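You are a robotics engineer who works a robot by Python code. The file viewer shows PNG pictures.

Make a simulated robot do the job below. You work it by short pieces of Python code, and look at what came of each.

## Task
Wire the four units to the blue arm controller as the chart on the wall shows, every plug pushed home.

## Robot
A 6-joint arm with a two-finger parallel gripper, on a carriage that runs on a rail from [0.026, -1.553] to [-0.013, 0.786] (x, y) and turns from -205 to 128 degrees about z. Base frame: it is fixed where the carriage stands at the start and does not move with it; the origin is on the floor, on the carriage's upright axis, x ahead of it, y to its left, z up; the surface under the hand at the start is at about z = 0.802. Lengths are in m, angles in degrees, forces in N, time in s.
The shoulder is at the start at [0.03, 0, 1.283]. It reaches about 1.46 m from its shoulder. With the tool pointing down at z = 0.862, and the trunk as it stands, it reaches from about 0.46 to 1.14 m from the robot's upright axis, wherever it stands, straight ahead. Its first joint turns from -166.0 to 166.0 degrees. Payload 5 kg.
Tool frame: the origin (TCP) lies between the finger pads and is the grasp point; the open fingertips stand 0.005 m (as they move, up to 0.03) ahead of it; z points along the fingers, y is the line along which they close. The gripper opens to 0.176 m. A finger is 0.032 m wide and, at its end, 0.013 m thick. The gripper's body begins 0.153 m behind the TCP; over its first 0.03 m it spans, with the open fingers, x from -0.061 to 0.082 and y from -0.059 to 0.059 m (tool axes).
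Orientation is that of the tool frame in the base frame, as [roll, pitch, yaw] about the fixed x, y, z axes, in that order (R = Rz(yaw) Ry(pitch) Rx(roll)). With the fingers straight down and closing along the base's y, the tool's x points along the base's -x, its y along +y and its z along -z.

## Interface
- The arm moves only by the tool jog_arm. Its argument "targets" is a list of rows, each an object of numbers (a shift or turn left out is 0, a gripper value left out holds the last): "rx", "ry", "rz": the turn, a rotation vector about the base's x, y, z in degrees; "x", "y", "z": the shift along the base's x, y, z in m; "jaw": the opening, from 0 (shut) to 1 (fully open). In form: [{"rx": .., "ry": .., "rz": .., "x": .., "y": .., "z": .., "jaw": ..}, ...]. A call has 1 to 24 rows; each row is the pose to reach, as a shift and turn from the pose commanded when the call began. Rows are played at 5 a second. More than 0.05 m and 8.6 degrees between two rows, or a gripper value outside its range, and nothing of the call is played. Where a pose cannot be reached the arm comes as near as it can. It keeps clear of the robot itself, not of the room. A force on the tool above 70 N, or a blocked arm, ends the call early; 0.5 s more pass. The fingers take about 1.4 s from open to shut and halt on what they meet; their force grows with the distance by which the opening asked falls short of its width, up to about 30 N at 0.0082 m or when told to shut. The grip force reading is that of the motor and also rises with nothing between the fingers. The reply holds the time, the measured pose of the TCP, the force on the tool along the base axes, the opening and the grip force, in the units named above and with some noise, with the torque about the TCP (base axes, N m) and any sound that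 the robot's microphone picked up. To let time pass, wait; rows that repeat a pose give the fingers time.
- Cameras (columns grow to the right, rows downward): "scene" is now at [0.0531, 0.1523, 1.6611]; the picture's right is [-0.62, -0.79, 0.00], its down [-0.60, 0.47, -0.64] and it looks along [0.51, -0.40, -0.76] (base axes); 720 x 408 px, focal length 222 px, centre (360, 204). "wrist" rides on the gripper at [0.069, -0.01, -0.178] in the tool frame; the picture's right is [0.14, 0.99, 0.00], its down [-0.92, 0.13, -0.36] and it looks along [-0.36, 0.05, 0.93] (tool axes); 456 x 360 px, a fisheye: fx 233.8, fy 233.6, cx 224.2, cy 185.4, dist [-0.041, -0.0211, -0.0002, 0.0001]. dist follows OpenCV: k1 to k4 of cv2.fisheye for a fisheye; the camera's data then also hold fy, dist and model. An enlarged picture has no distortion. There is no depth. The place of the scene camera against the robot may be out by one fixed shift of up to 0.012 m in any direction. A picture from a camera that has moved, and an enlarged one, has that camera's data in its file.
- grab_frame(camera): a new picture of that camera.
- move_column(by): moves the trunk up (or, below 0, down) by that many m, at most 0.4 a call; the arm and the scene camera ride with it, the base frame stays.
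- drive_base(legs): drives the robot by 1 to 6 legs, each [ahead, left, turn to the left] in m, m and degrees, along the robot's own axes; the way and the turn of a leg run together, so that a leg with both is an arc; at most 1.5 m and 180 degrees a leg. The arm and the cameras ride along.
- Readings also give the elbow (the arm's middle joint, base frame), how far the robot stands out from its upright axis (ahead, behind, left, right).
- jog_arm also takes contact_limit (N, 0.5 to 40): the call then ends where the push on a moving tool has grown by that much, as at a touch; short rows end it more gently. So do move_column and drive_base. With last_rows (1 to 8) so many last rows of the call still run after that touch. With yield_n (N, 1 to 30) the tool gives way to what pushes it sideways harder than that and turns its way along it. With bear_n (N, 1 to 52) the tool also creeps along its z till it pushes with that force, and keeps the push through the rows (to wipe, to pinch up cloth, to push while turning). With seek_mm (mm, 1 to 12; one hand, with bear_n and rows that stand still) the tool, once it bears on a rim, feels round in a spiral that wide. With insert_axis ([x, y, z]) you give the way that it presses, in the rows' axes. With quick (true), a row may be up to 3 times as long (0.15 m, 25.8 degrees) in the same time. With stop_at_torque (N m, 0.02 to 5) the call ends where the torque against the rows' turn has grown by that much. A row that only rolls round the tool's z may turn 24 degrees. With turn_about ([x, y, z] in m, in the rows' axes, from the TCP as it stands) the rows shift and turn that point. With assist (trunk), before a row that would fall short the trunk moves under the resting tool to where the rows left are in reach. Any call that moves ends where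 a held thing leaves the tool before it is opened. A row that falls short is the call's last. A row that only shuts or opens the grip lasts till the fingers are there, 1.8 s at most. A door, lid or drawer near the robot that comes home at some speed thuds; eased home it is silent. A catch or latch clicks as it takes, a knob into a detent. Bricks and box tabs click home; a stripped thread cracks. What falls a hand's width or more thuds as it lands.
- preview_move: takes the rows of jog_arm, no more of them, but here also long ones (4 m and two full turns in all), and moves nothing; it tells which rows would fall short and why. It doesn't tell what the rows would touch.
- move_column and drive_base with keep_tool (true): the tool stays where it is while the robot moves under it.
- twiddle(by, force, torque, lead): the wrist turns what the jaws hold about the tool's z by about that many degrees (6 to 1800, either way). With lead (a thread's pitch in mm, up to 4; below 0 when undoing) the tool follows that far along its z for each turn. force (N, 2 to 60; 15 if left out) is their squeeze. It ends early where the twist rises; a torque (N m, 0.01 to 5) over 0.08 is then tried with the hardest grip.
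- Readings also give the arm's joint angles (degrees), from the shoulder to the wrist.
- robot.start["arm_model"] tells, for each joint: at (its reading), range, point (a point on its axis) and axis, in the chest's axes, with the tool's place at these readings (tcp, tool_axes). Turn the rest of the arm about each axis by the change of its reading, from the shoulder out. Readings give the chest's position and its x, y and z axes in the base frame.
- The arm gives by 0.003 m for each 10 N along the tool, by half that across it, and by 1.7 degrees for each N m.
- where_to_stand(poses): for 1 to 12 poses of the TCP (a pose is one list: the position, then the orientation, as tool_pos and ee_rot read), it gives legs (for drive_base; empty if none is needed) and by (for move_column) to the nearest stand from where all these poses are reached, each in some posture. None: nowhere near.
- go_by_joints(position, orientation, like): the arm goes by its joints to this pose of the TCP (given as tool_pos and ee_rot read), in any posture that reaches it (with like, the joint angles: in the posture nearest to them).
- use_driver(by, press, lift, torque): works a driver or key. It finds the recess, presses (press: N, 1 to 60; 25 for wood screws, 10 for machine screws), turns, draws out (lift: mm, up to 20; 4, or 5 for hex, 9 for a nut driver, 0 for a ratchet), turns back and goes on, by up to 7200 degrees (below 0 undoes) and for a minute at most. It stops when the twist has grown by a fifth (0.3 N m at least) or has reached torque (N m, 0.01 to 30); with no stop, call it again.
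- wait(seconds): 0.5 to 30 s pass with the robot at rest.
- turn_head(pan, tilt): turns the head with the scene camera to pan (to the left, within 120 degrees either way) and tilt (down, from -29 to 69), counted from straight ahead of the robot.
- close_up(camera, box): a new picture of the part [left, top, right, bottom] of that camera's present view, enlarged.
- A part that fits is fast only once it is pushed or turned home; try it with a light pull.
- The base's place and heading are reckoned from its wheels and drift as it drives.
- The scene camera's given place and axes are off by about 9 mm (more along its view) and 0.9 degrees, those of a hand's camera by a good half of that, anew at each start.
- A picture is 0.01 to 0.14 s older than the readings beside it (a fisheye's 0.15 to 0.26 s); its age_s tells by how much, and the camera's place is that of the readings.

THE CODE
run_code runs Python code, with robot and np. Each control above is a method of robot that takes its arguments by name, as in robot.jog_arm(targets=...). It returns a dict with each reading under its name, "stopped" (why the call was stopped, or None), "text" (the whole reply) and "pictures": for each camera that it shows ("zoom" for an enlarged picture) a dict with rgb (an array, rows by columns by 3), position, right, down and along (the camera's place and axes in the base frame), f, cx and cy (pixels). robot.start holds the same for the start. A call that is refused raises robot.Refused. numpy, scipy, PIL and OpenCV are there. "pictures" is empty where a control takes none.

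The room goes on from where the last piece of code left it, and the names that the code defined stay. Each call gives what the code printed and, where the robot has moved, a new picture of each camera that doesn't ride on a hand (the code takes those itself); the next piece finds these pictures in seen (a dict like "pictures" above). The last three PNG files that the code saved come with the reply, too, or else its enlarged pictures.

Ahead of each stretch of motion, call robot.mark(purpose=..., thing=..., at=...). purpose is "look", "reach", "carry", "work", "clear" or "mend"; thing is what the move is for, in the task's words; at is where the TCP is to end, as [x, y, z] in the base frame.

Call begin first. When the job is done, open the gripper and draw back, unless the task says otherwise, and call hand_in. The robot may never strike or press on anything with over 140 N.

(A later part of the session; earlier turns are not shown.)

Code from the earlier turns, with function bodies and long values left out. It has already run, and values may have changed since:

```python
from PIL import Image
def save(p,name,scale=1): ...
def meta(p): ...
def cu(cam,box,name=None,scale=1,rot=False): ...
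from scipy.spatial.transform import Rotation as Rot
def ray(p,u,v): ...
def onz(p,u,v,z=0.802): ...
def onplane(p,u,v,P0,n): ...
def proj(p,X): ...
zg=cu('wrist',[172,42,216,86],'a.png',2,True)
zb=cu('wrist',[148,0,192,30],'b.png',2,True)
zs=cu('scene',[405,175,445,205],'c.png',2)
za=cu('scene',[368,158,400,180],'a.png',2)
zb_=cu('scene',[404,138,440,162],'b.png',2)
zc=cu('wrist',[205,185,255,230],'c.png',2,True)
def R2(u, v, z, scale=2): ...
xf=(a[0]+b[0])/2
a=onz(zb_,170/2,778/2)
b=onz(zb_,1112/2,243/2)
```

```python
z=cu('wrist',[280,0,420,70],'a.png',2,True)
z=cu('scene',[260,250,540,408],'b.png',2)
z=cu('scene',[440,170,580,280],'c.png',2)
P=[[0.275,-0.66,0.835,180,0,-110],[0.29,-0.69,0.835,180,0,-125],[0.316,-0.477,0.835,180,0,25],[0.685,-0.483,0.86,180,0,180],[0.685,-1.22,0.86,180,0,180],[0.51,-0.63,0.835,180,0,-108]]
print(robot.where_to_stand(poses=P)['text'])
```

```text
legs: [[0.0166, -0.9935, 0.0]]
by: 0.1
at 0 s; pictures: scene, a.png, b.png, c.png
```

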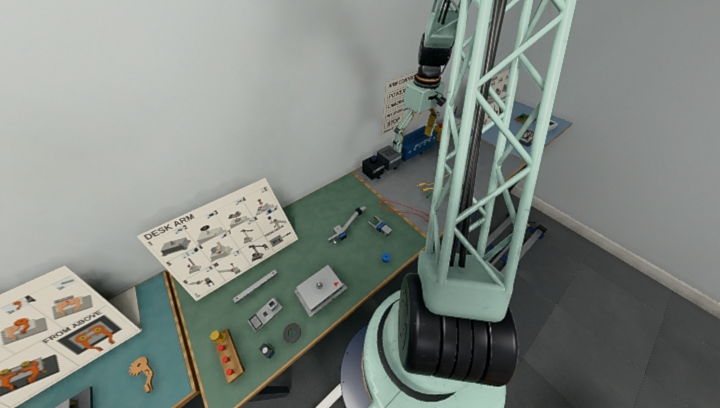

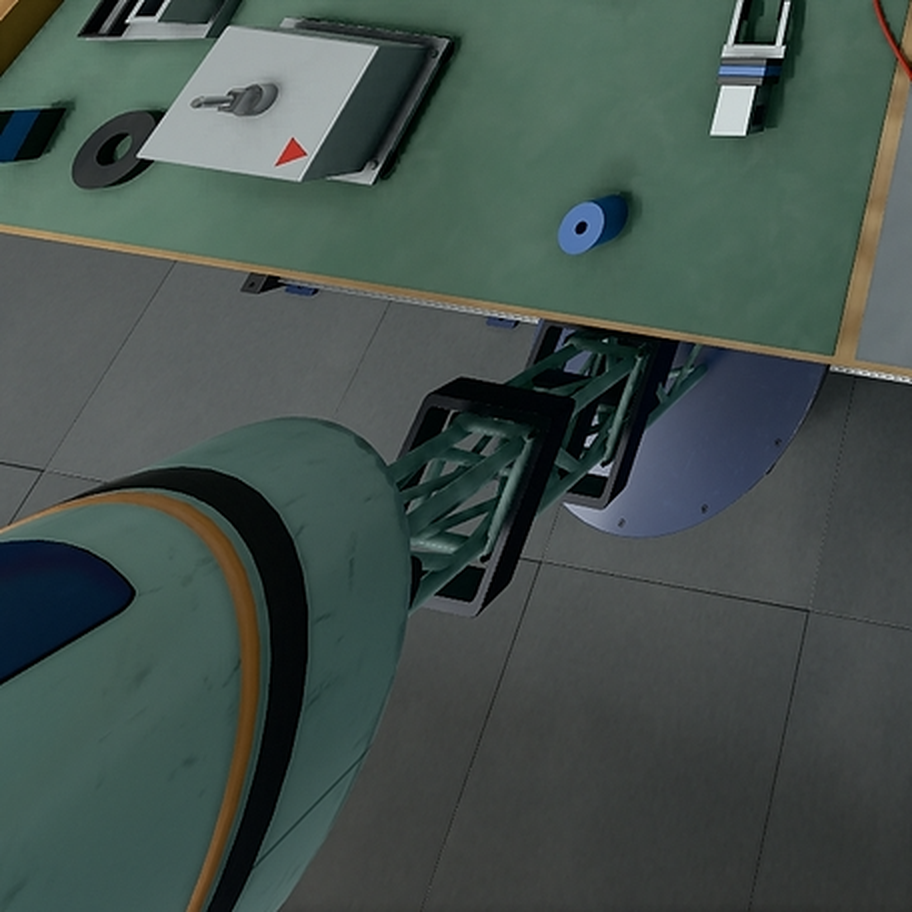

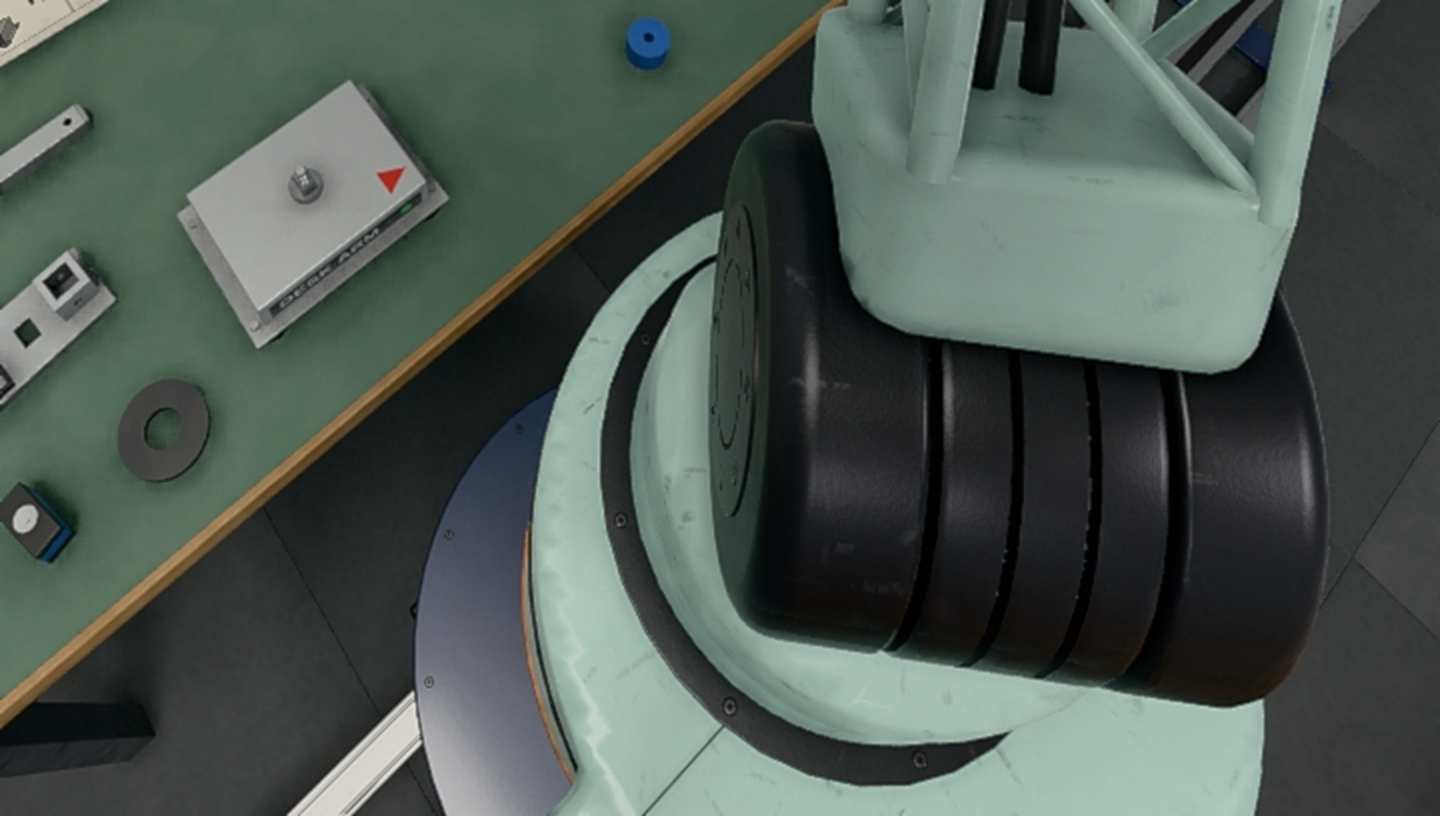

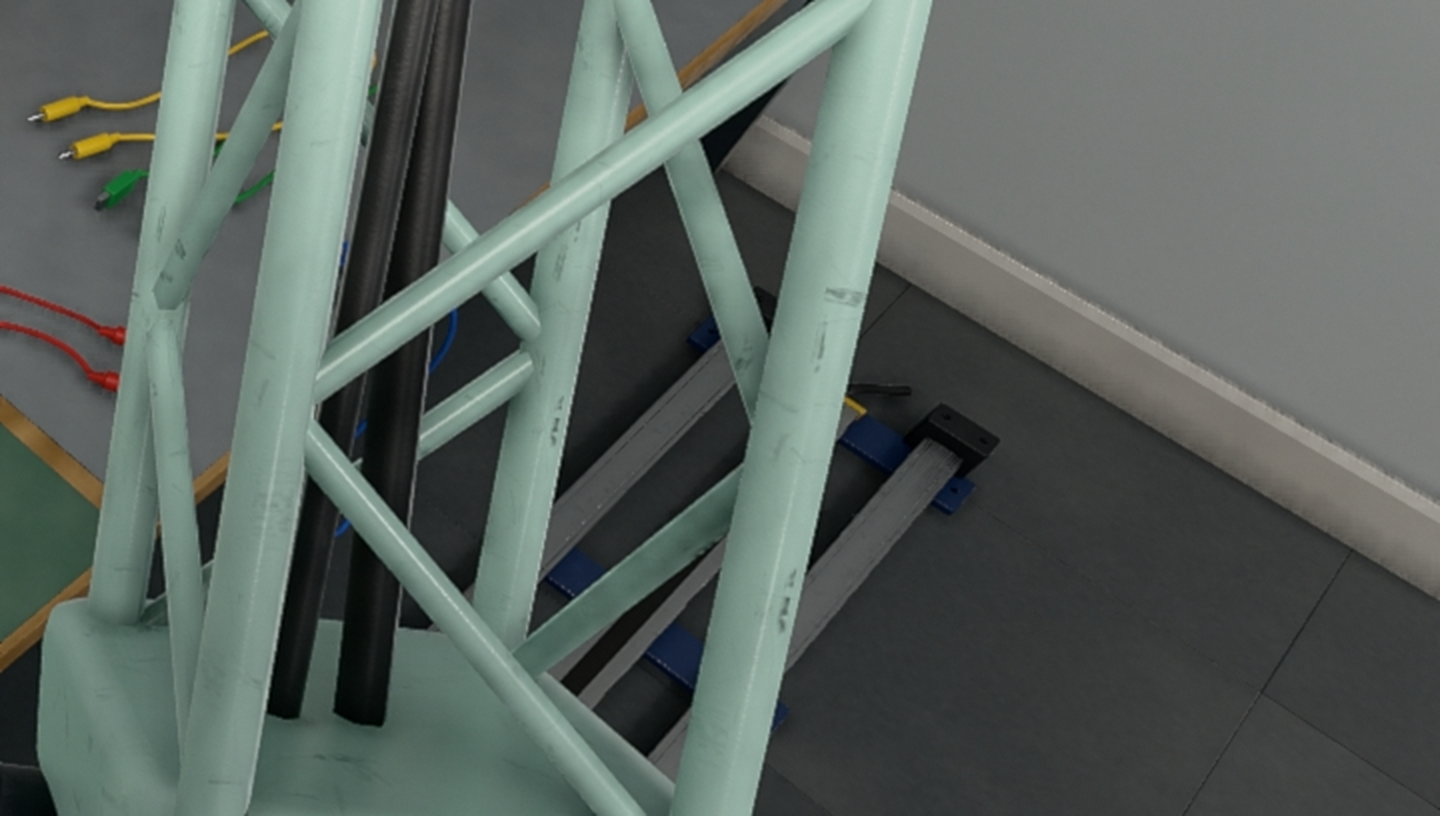

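```python
S=dict(robot.start)
LOG=[]
def upd(r,show=True):
    global S
    S={**S,**{k:v for k,v in r.items() if k!='pictures'}}
    if show: print({k:r.get(k) for k in ('stopped','t','tool_pos','ee_rot','contact_force','ft_torque','opening','finger_force')})
    return r
robot.mark(purpose='reach',thing='the leads on the table',at=[0.55,-0.52,1.112])
r=robot.drive_base(legs=[[0.008,-0.6,0]],keep_tool=True); upd(r,False); print(r['text'])
sc=robot.grab_frame(camera='scene')['pictures']['scene']
def box_around(p,pts,m=5):
    uv=np.array([proj(p,X) for X in pts]); H,W=p['rgb'].shape[:2]
    return [max(0,uv[:,0].min()-m),max(0,uv[:,1].min()-m),min(W,uv[:,0].max()+m),min(H,uv[:,1].max()+m)]
z=cu('scene',box_around(sc,[[0.84,-0.62,0.93],[0.84,-1.1,0.93],[0.84,-0.62,1.27],[0.84,-1.1,1.27]]),'a.png',2)
zm=cu('scene',box_around(sc,[[0.71,-0.68,0.8],[0.71,-1.3,0.8],[0.71,-0.68,0.9],[0.71,-1.3,0.9]]),'b.png',2)
```

```text
t: 12.4
tool_pos: [0.548, -0.5077, 1.1105]
ee_rot: [-179.9, 0.0, -178.8]
contact_force: [0.4, 0.3, 0.1]
ft_torque: [-0.01, 0.02, 0.02]
opening: 0.1761
finger_force: 0.2
joint angles: [-9.0, 23.0, 0.0, 134.6, -0.1, 22.3, 9.1]
elbow: [0.3323, -0.5484, 1.8632]
trunk travel left (down, up): [-0.25, 0.1]
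robot x, y, heading: [0.01, -0.5989, 1.6]
stands out: [0.601, 0.247, 1.617, 1.185]
chest position: [0.0099, -0.5997, 1.2833]
chest axes: [[0.9998, 0.0218, -0.0001], [-0.0218, 0.9998, 0.0], [0.0001, 0.0, 1.0]]
head pan, tilt: [-38.3, 49.9]
at 12 s; pictures: scene, a.png, b.png
```

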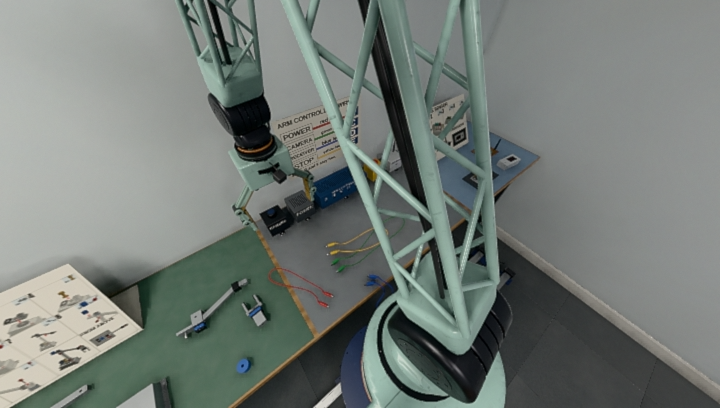

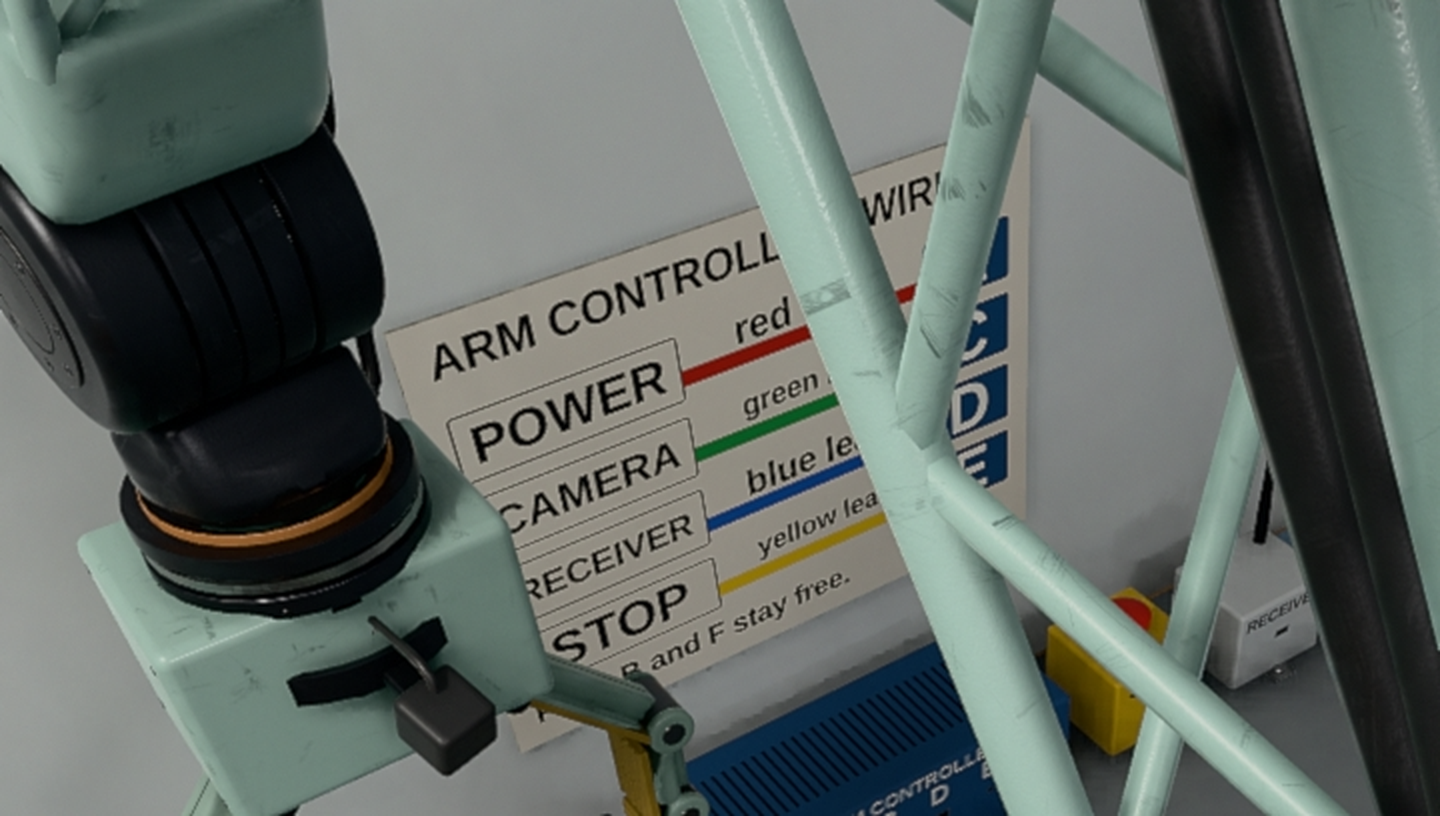

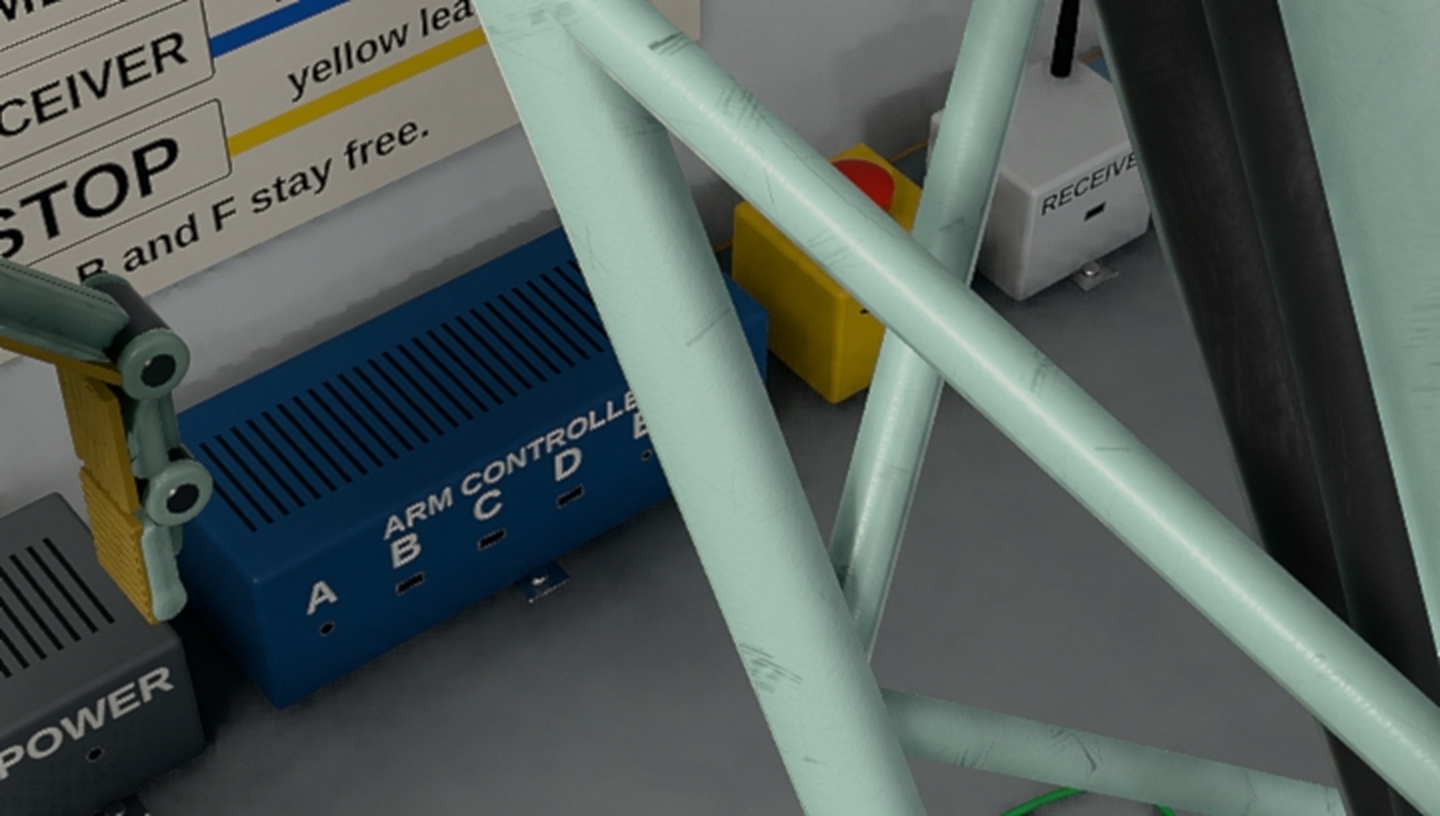

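```python
robot.mark(purpose='reach',thing='the leads on the table',at=[0.55,-0.51,1.11])
r=robot.drive_base(legs=[[-0.005,-0.56,0],[0,0,38]],keep_tool=True); upd(r,False); print(r['text'])
sc=robot.grab_frame(camera='scene')['pictures']['scene']
w=robot.grab_frame(camera='wrist')['pictures']['wrist']; save(w,'w.png',2); print(meta(w))
```

```text
t: 29.6
tool_pos: [0.5501, -0.5085, 1.1118]
ee_rot: [-179.9, -0.1, -178.7]
contact_force: [-0.2, 0.0, 0.1]
ft_torque: [0.02, -0.02, -0.02]
opening: 0.1761
finger_force: 0.1
joint angles: [-11.8, 40.2, 0.0, 95.5, 0.0, 44.5, 50.2]
elbow: [0.324, -0.7907, 1.7508]
trunk travel left (down, up): [-0.25, 0.1]
robot x, y, heading: [0.0181, -1.1647, 39.6]
stands out: [1.469, 0.493, 1.786, 0.568]
chest position: [0.0192, -1.1639, 1.2823]
chest axes: [[0.7698, 0.6382, 0.0], [-0.6382, 0.7698, -0.0001], [-0.0001, 0.0001, 1.0]]
head pan, tilt: [-38.3, 49.9]
{'position': array([ 0.4801, -0.5173,  1.2911]), 'right': array([-0.161 ,  0.9869, -0.0019]), 'down': array([0.9211, 0.1508, 0.359 ]), 'along': array([ 0.3547,  0.056 , -0.9333]), 'f': 233.8, 'cx': 224.2, 'cy': 185.4, 'fy': 233.6, 'dist': array([-0.041 , -0.0211, -0.0002,  0.0001]), 'model': 'fisheye', 'age_s': 0.171}
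at 30 s; pictures: scene, w.png
```

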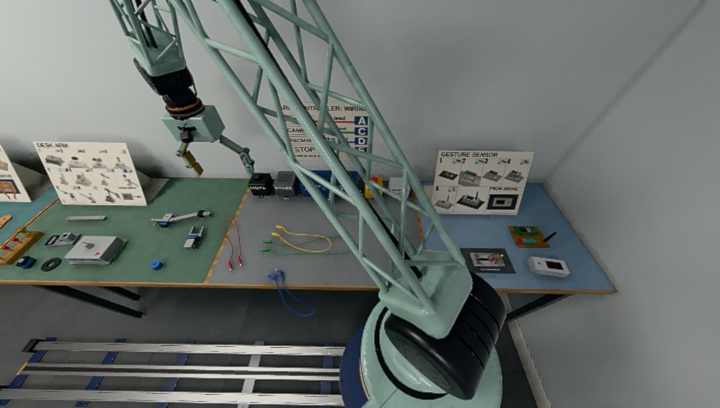

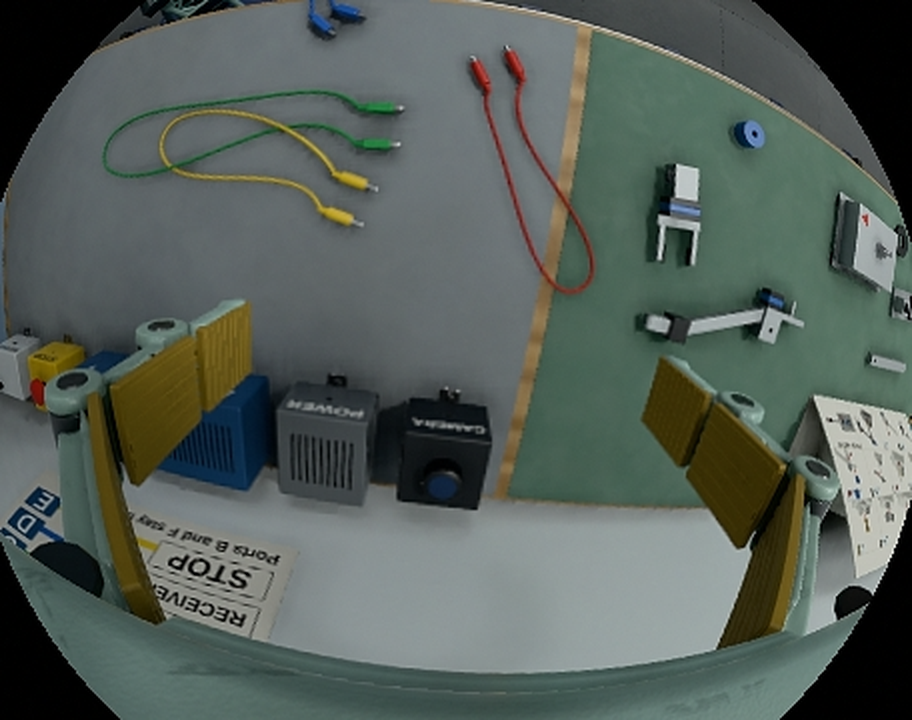

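```python
PICS={}
def zoom_at(cam,X,half,name=None,scale=2,rot=None,key=None):
    p=robot.grab_frame(camera=cam)['pictures'][cam]
    u,v=proj(p,X); H,W=p['rgb'].shape[:2]
    hx=half*(720/408 if cam=='scene' else 1)
    box=[max(0,round(u-hx)),max(0,round(v-half)),min(W,round(u+hx)),min(H,round(v+half))]
    z=cu(cam,box,name,scale,(cam=='wrist') if rot is None else rot)
    z['S']={k:S[k] for k in ('tool_pos','ee_rot','opening','joint angles','t')}; z['cam']=cam
    if key: PICS[key]=z
    return z
for i in range(3): print(robot.grab_frame(camera='wrist')['pictures']['wrist']['position'])
z=zoom_at('wrist',[0.49,-0.63,0.808],26,'a.png',key='y_0'); print(meta(z))
z=zoom_at('scene',[0.84,-0.87,1.08],38,'b.png')
z=zoom_at('scene',[0.40,-0.65,0.808],32,'c.png',key='s_0')
zoom_at('wrist',[0.704,-0.483,0.825],22,key='cam_0'); zoom_at('wrist',[0.705,-0.613,0.825],22,key='pow_0');
zoom_at('wrist',[0.41,-0.60,0.81],24,key='g_0');zoom_at('wrist',[0.325,-0.49,0.81],24,key='r_0');
```

```text
[ 0.4801 -0.5173  1.2911]
[ 0.4801 -0.5173  1.2911]
[ 0.4801 -0.5173  1.2911]
{'position': array([ 0.4801, -0.5173,  1.2911]), 'right': array([-0.161 ,  0.9869, -0.0019]), 'down': array([0.9211, 0.1508, 0.359 ]), 'along': array([ 0.3547,  0.056 , -0.9333]), 'f': 1552.7, 'cx': 634.4, 'cy': 877.6, 'age_s': 0.171, 'S': {'tool_pos': [0.5501, -0.5085, 1.1118], 'ee_rot': [-179.9, -0.1, -178.7], 'opening': 0.1761, 'joint angles': [-11.8, 40.2, 0.0, 95.5, 0.0, 44.5, 50.2], 't': 29.6}, 'cam': 'wrist'}
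at 30 s; pictures: a.png, b.png, c.png
```

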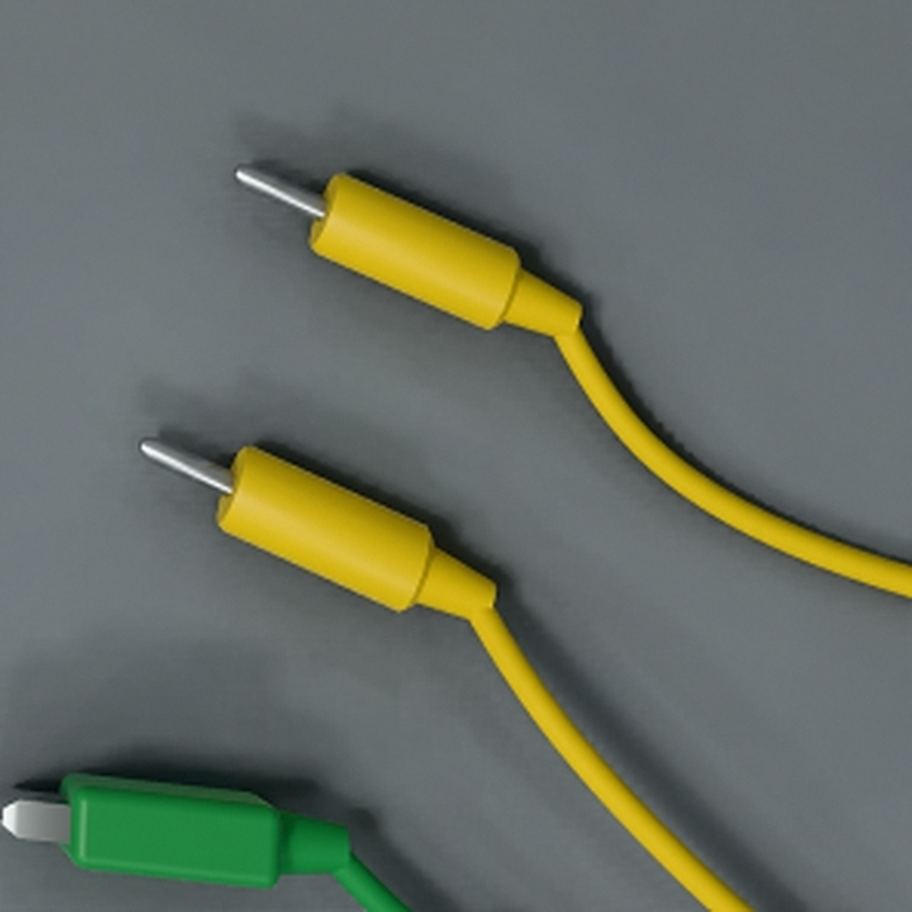

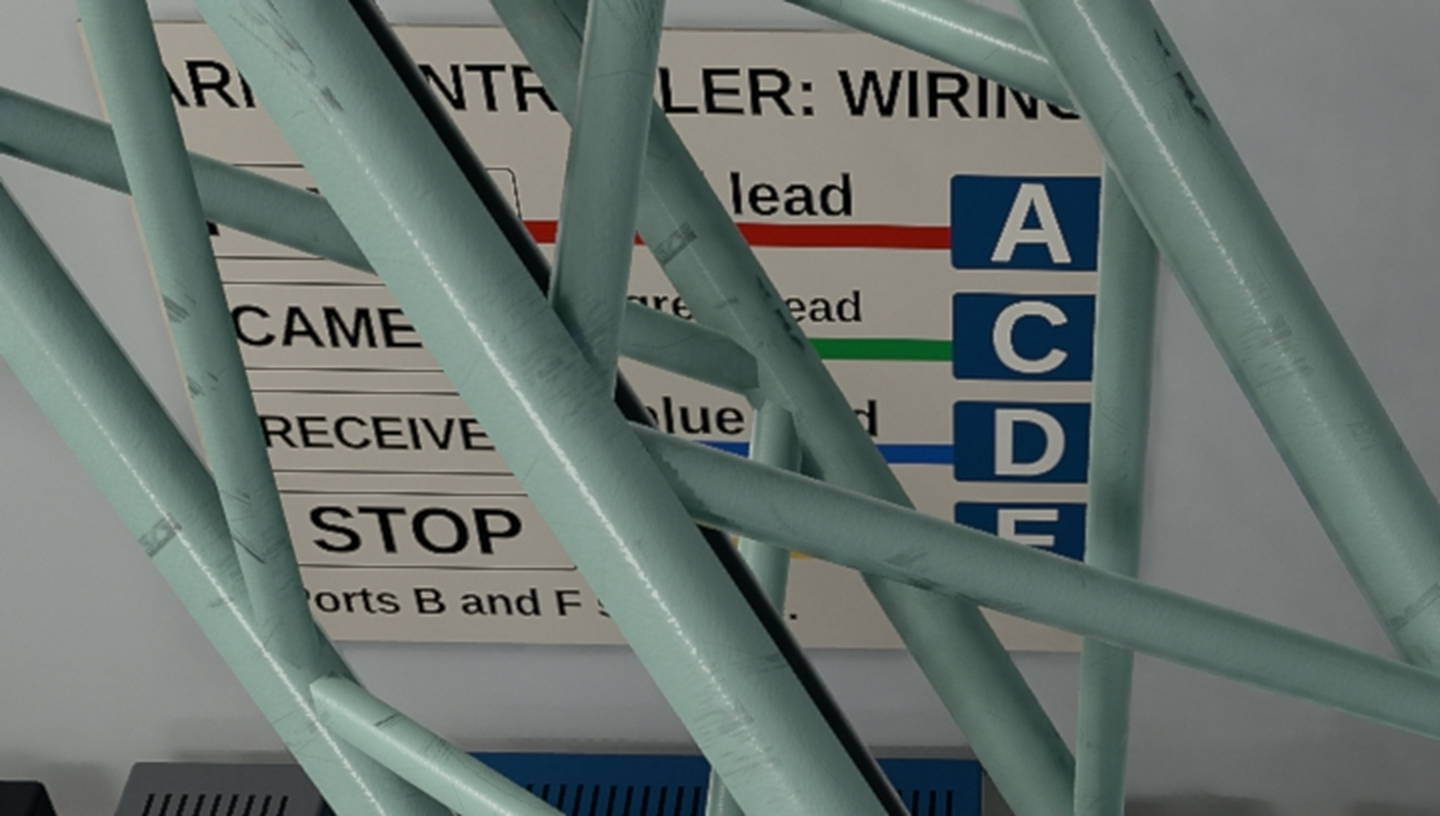

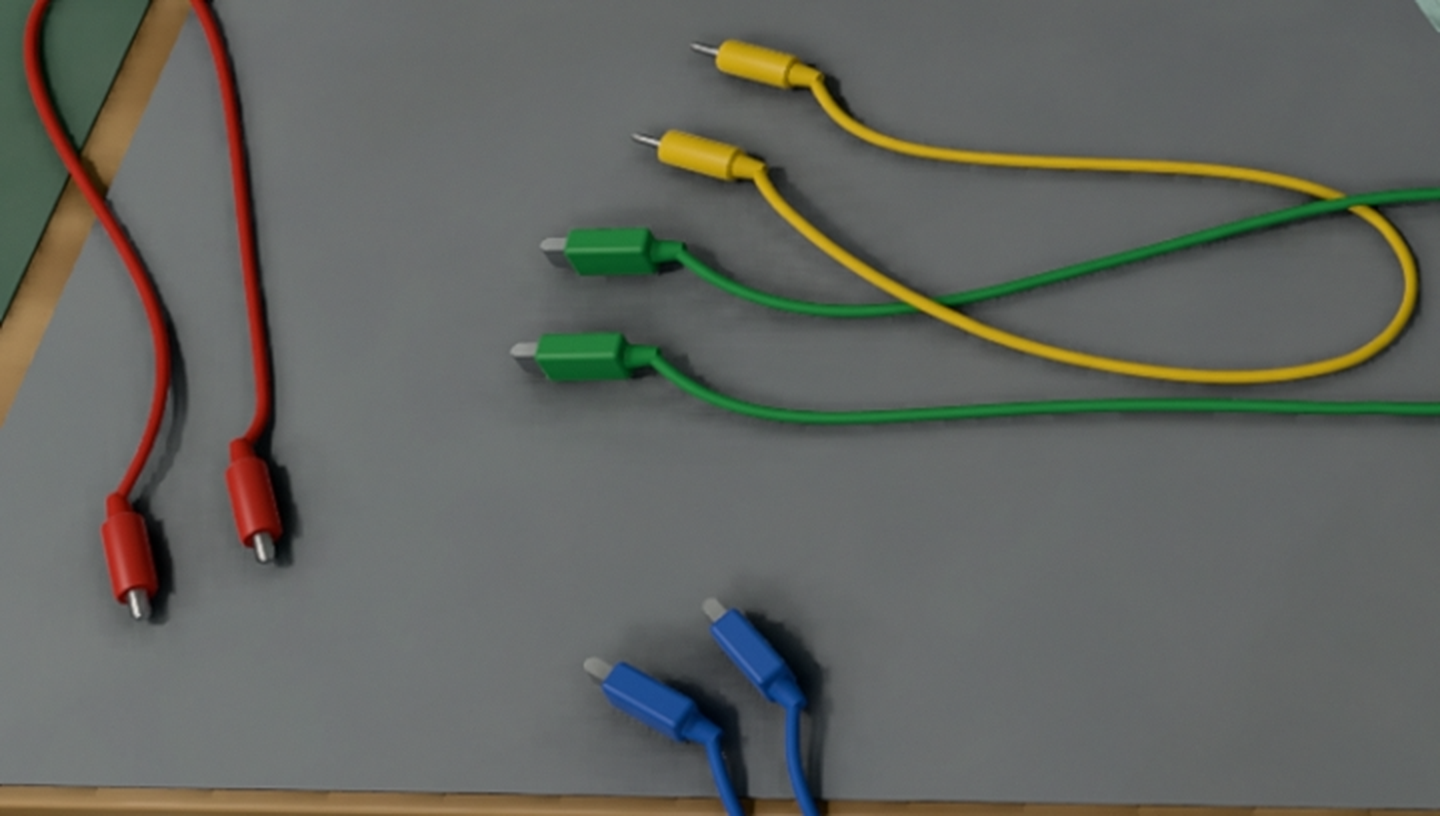

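```python
from scipy.spatial.transform import Slerp
from scipy.optimize import least_squares
def Rdown(psi,roll=0,pitch=0):
    # plug direction (-x tool) at heading psi; roll about that direction; pitch about the closing line
    return Rot.from_euler('z',psi,degrees=True)*Rot.from_euler('x',roll,degrees=True)*Rot.from_euler('y',pitch,degrees=True)*Rot.from_matrix(np.diag([-1.,1,-1]))
def meas(s=None):
    s=s or S
    return np.array(s['tool_pos']),Rot.from_euler('xyz',s['ee_rot'],degrees=True)
CMD={}
def sync(jaw=None):
    p,R=meas(); CMD['p']=p; CMD['R']=R
    if jaw is not None: CMD['jaw']=jaw
sync(1.0)
def rows_of(poses):
    out=[]
    for p,R,j in poses:
        d=np.array(p)-CMD['p']; rv=(R*CMD['R'].inv()).as_rotvec(degrees=True)
        row=dict(x=float(d[0]),y=float(d[1]),z=float(d[2]),rx=float(rv[0]),ry=float(rv[1]),rz=float(rv[2]))
        if j is not None: row['jaw']=float(np.clip(j,0,1))
        out.append(row)
    return out
def play(poses,show=True,**kw):
    r=None
    n=int(np.ceil(len(poses)/24)); m=int(np.ceil(len(poses)/n))
    for i in range(0,len(poses),m):
        ch=poses[i:i+m]
        r=robot.jog_arm(targets=rows_of(ch),**kw); upd(r,show)
        CMD['p']=np.array(ch[-1][0],float); CMD['R']=ch[-1][1]
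        for c in ch:
            if c[2] is not None: CMD['jaw']=c[2]
        extra=[l for l in r['text'].split('\n') if l.split(':')[0] not in ('t','tool_pos','ee_rot','contact_force','ft_torque','opening','finger_force','elbow','trunk travel left (down, up)','robot x, y, heading','stands out','chest position','chest axes','head pan, tilt')]
        if show: print(extra,'err',meas()[0]-CMD['p'],(meas()[1]*CMD['R'].inv()).as_rotvec(degrees=True))
        LOG.append((dict(S),dict(CMD),kw))
        if r['stopped'] or any(k in kw for k in('bear_n','yield_n')):
            sync()
            if r['stopped']: break
    return r
def bez(P,s):
    P=[np.array(p,float) for p in P]
    while len(P)>1: P=[(1-s)*a+s*b for a,b in zip(P[:-1],P[1:])]
    return P[0]
def sstep(s,a=0,b=1):
    t=np.clip((s-a)/(b-a),0,1); return t*t*(3-2*t)
def lin(s,a=0,b=1): return float(np.clip((s-a)/(b-a),0,1))
def sample(f,vp=0.04,vr=8.0,nmin=3,ramp=2.0):
    ss=np.linspace(0,1,301); Q=[f(s) for s in ss]
    c=np.r_[0,np.cumsum([max(np.linalg.norm(b[0]-a[0])/vp,np.degrees((b[1]*a[1].inv()).magnitude())/vr,1e-6) for a,b in zip(Q[:-1],Q[1:])])]
    n=max(nmin,int(np.ceil(c[-1]+ramp)))
    k=np.arange(n)+0.5; v=np.minimum(1,np.minimum(k,n-k)/ramp); u=np.cumsum(v)/v.sum()*c[-1]
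    return [f(float(np.interp(x,c,ss))) for x in u]
def psi_of(R):
    d=R.apply([-1,0,0]); a=np.degrees(np.arctan2(d[1],d[0])); return a+360 if a<-100 else a
def curve(p1,psi=None,via=(),jaw=None,rs=(0,1),js=(0,0.8),R1=None,**kw):
    p0=CMD['p'].copy(); R0=CMD['R']; j0=CMD['jaw']
    if R1 is None: R1=R0 if psi is None else Rdown(psi)
    a0=psi_of(R0); a1=psi_of(R1)
    sl=Slerp([0,1],Rot.concatenate([Rot.from_euler('z',-a0,degrees=True)*R0,Rot.from_euler('z',-a1,degrees=True)*R1]))
    def f(s):
        t=lin(s,*rs) if rs==(0,1) else sstep(s,*rs)
        return bez([p0,*via,p1],s),Rot.from_euler('z',a0+(a1-a0)*t,degrees=True)*sl(t),(None if jaw is None else j0+(jaw-j0)*lin(s,*js))
    return sample(f,**kw)
def prev(poses): print(len(poses),robot.preview_move(targets=rows_of(poses if len(poses)<=24 else poses[::-1][::2][::-1]))['text'])
def dirv(psi): return np.array([np.cos(np.radians(psi)),np.sin(np.radians(psi)),0])
def ang(d): return np.degrees(np.arctan2(d[1],d[0]))
z=PICS['y_0']
for tip,face,tail in [((236,171),(324,212),(578,320)),((140,444),(231,487),(492,600))]:
    a,b,c=[onz(z,*R2(*uv,z),0.808) for uv in (tip,face,tail)]
    print(a,b,c,ang(a-c),np.linalg.norm(a-b),np.linalg.norm(b-c))
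print(np.linalg.norm(onz(z,*R2(430,211,z),.808)-onz(z,*R2(396,287,z),.808)))
a,b,c=[onz(z,*R2(*uv,z),0.808) for uv in ((236,171),(324,212),(578,320))]
psi=ang(a-c); g=b-0.0205*dirv(psi)
P=curve([g[0],g[1],0.885],psi,via=[[g[0],g[1],1.0]],jaw=0.032/0.176,js=(0,0.7))
prev(P)
robot.mark(purpose='reach',thing='yellow lead, first plug',at=[float(g[0]),float(g[1]),0.833])
r=play(P)
w=robot.grab_frame(camera='wrist')['pictures']['wrist']; save(w,'w.png',2)
z=zoom_at('wrist',[g[0],g[1],0.82],48,'a.png',key='y_1')
z=zoom_at('scene',[g[0],g[1],0.87],26,'b.png',key='s_1')
```

```text
[ 0.5188 -0.6011  0.808 ] [ 0.5152 -0.6144  0.808 ] [ 0.5063 -0.6522  0.808 ] 76.16157836475003 0.013835787899075372 0.0388307586735483
[ 0.4793 -0.5909  0.808 ] [ 0.4758 -0.6044  0.808 ] [ 0.467  -0.6422  0.808 ] 76.51362186282029 0.013914735070966478 0.038817745523984135
0.012091018613971907
12 every row is in reach
{'stopped': None, 't': 32.5, 'tool_pos': [0.5089, -0.6352, 0.8871], 'ee_rot': [-179.8, 0.0, -103.8], 'contact_force': [0.1, 1.2, 0.1], 'ft_torque': [0.07, 0.01, -0.02], 'opening': 0.0314, 'finger_force': 0.0}
['joint angles: [-8.0, 50.3, 0.0, 115.0, -0.9, 14.5, -27.6]', "joints allow a turn about the tool's z of: [200.0, -140.0]"] err [-0.0014 -0.0009  0.0021] [-0.0478 -0.1942  0.0384]
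at 32 s; pictures: scene, w.png, a.png, b.png
```

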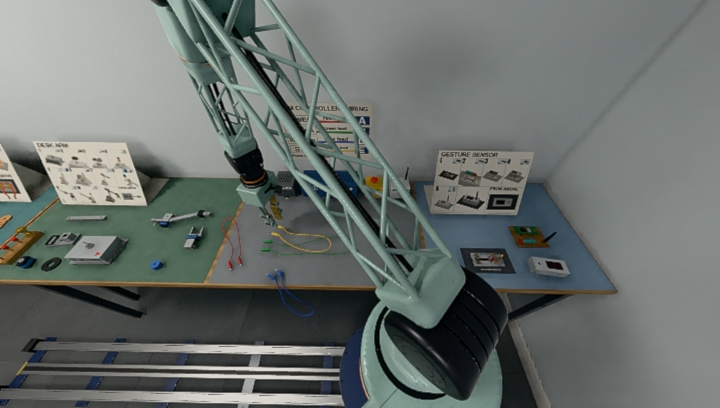

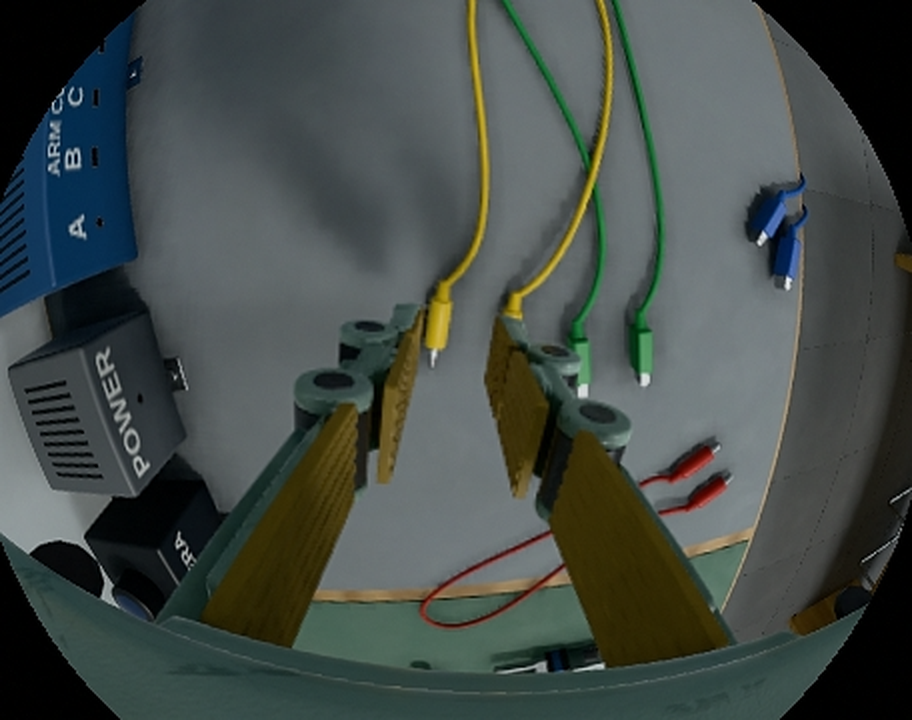

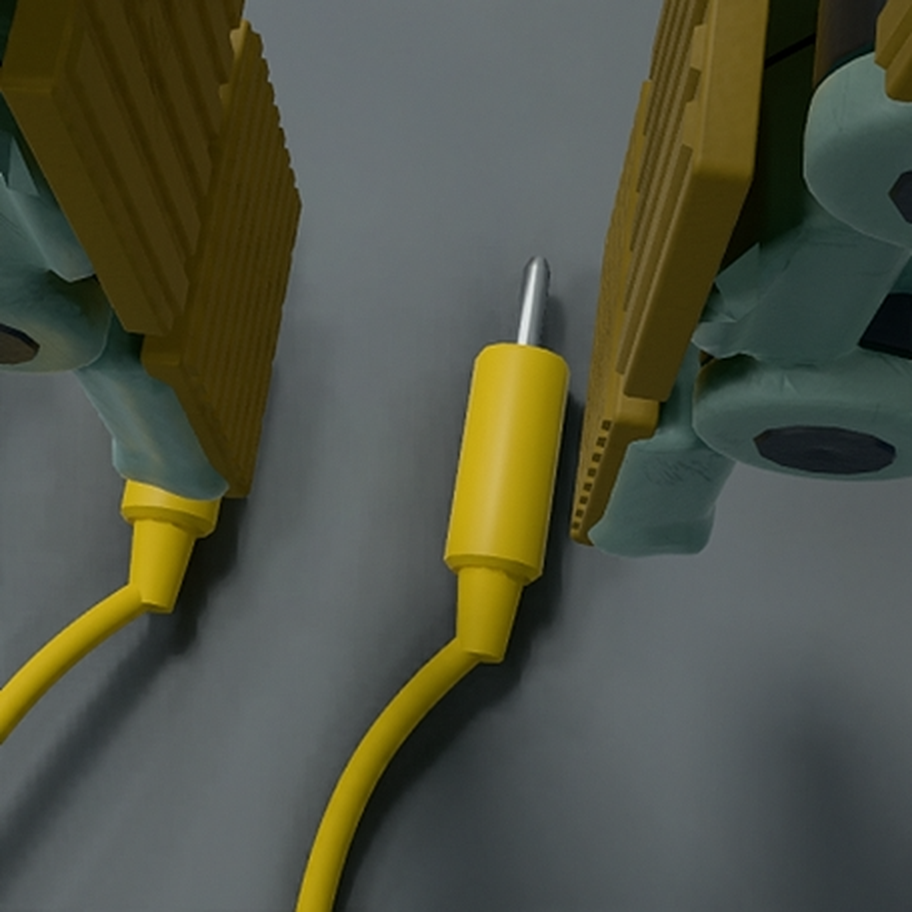

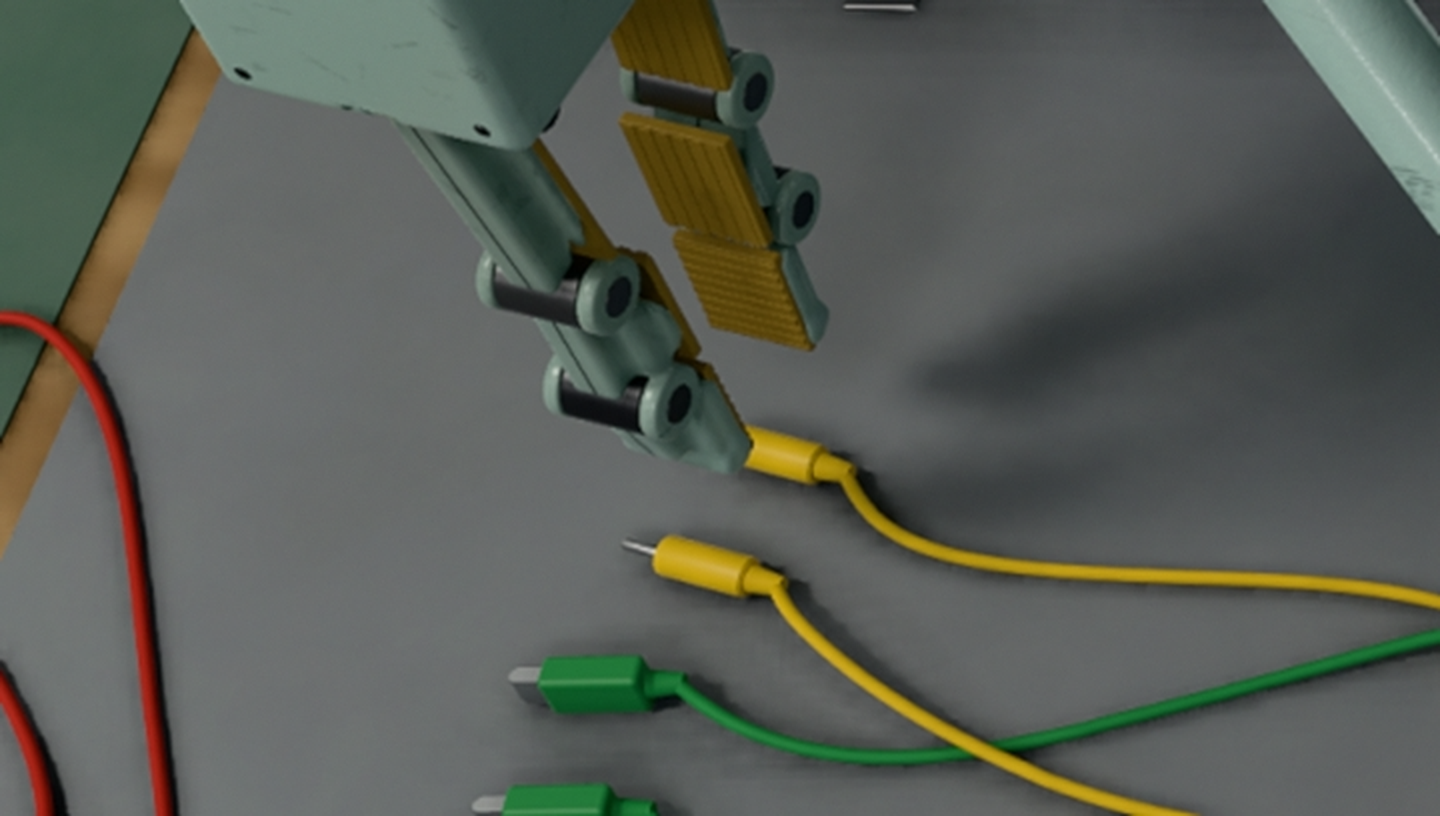

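```python
from PIL import ImageDraw
zoom_at('wrist',[0.705,-0.613,0.825],28,key='pow_1');zoom_at('wrist',[0.41,-0.60,0.81],30,key='g_1');zoom_at('wrist',[0.325,-0.49,0.81],26,key='r_1');zoom_at('wrist',[0.707,-0.775,0.838],42,key='abc_1')
def show(z,scale=2,rot=None):
    im=Image.fromarray(z['rgb'].astype(np.uint8)); im=im.resize((int(im.width*scale),int(im.height*scale)),Image.LANCZOS)
    return im.rotate(180) if (z.get('cam')=='wrist' if rot is None else rot) else im
def pair(keys,name,scale=2):
    ims=[show(PICS[k],scale) for k in keys]; W=sum(i.width for i in ims); H=max(i.height for i in ims)
    o=Image.new('RGB',(W,H)); x=0
    for i in ims: o.paste(i,(x,0)); x+=i.width
    o.save(name)
pair(['pow_0','pow_1'],'a.png',1.5); pair(['g_0','g_1'],'b.png',1.5); pair(['r_0','r_1'],'c.png',1.5)
for k in ['pow_0','pow_1','g_0','g_1','r_0','r_1','y_1']: print(k,PICS[k]['f'],PICS[k]['position'],PICS[k]['rgb'].shape)
```

```text
pow_0 1701.1 [ 0.4801 -0.5173  1.2911] (456, 456, 3)
pow_1 1103.0 [ 0.503  -0.7038  1.0649] (456, 456, 3)
g_0 1441.6 [ 0.4801 -0.5173  1.2911] (456, 456, 3)
g_1 1477.8 [ 0.503  -0.7038  1.0649] (456, 456, 3)
r_0 1163.4 [ 0.4801 -0.5173  1.2911] (456, 456, 3)
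r_1 1165.1 [ 0.503  -0.7038  1.0649] (456, 456, 3)
y_1 1054.4 [ 0.503  -0.7038  1.0649] (456, 456, 3)
at 32 s; pictures: a.png, b.png, c.png
```

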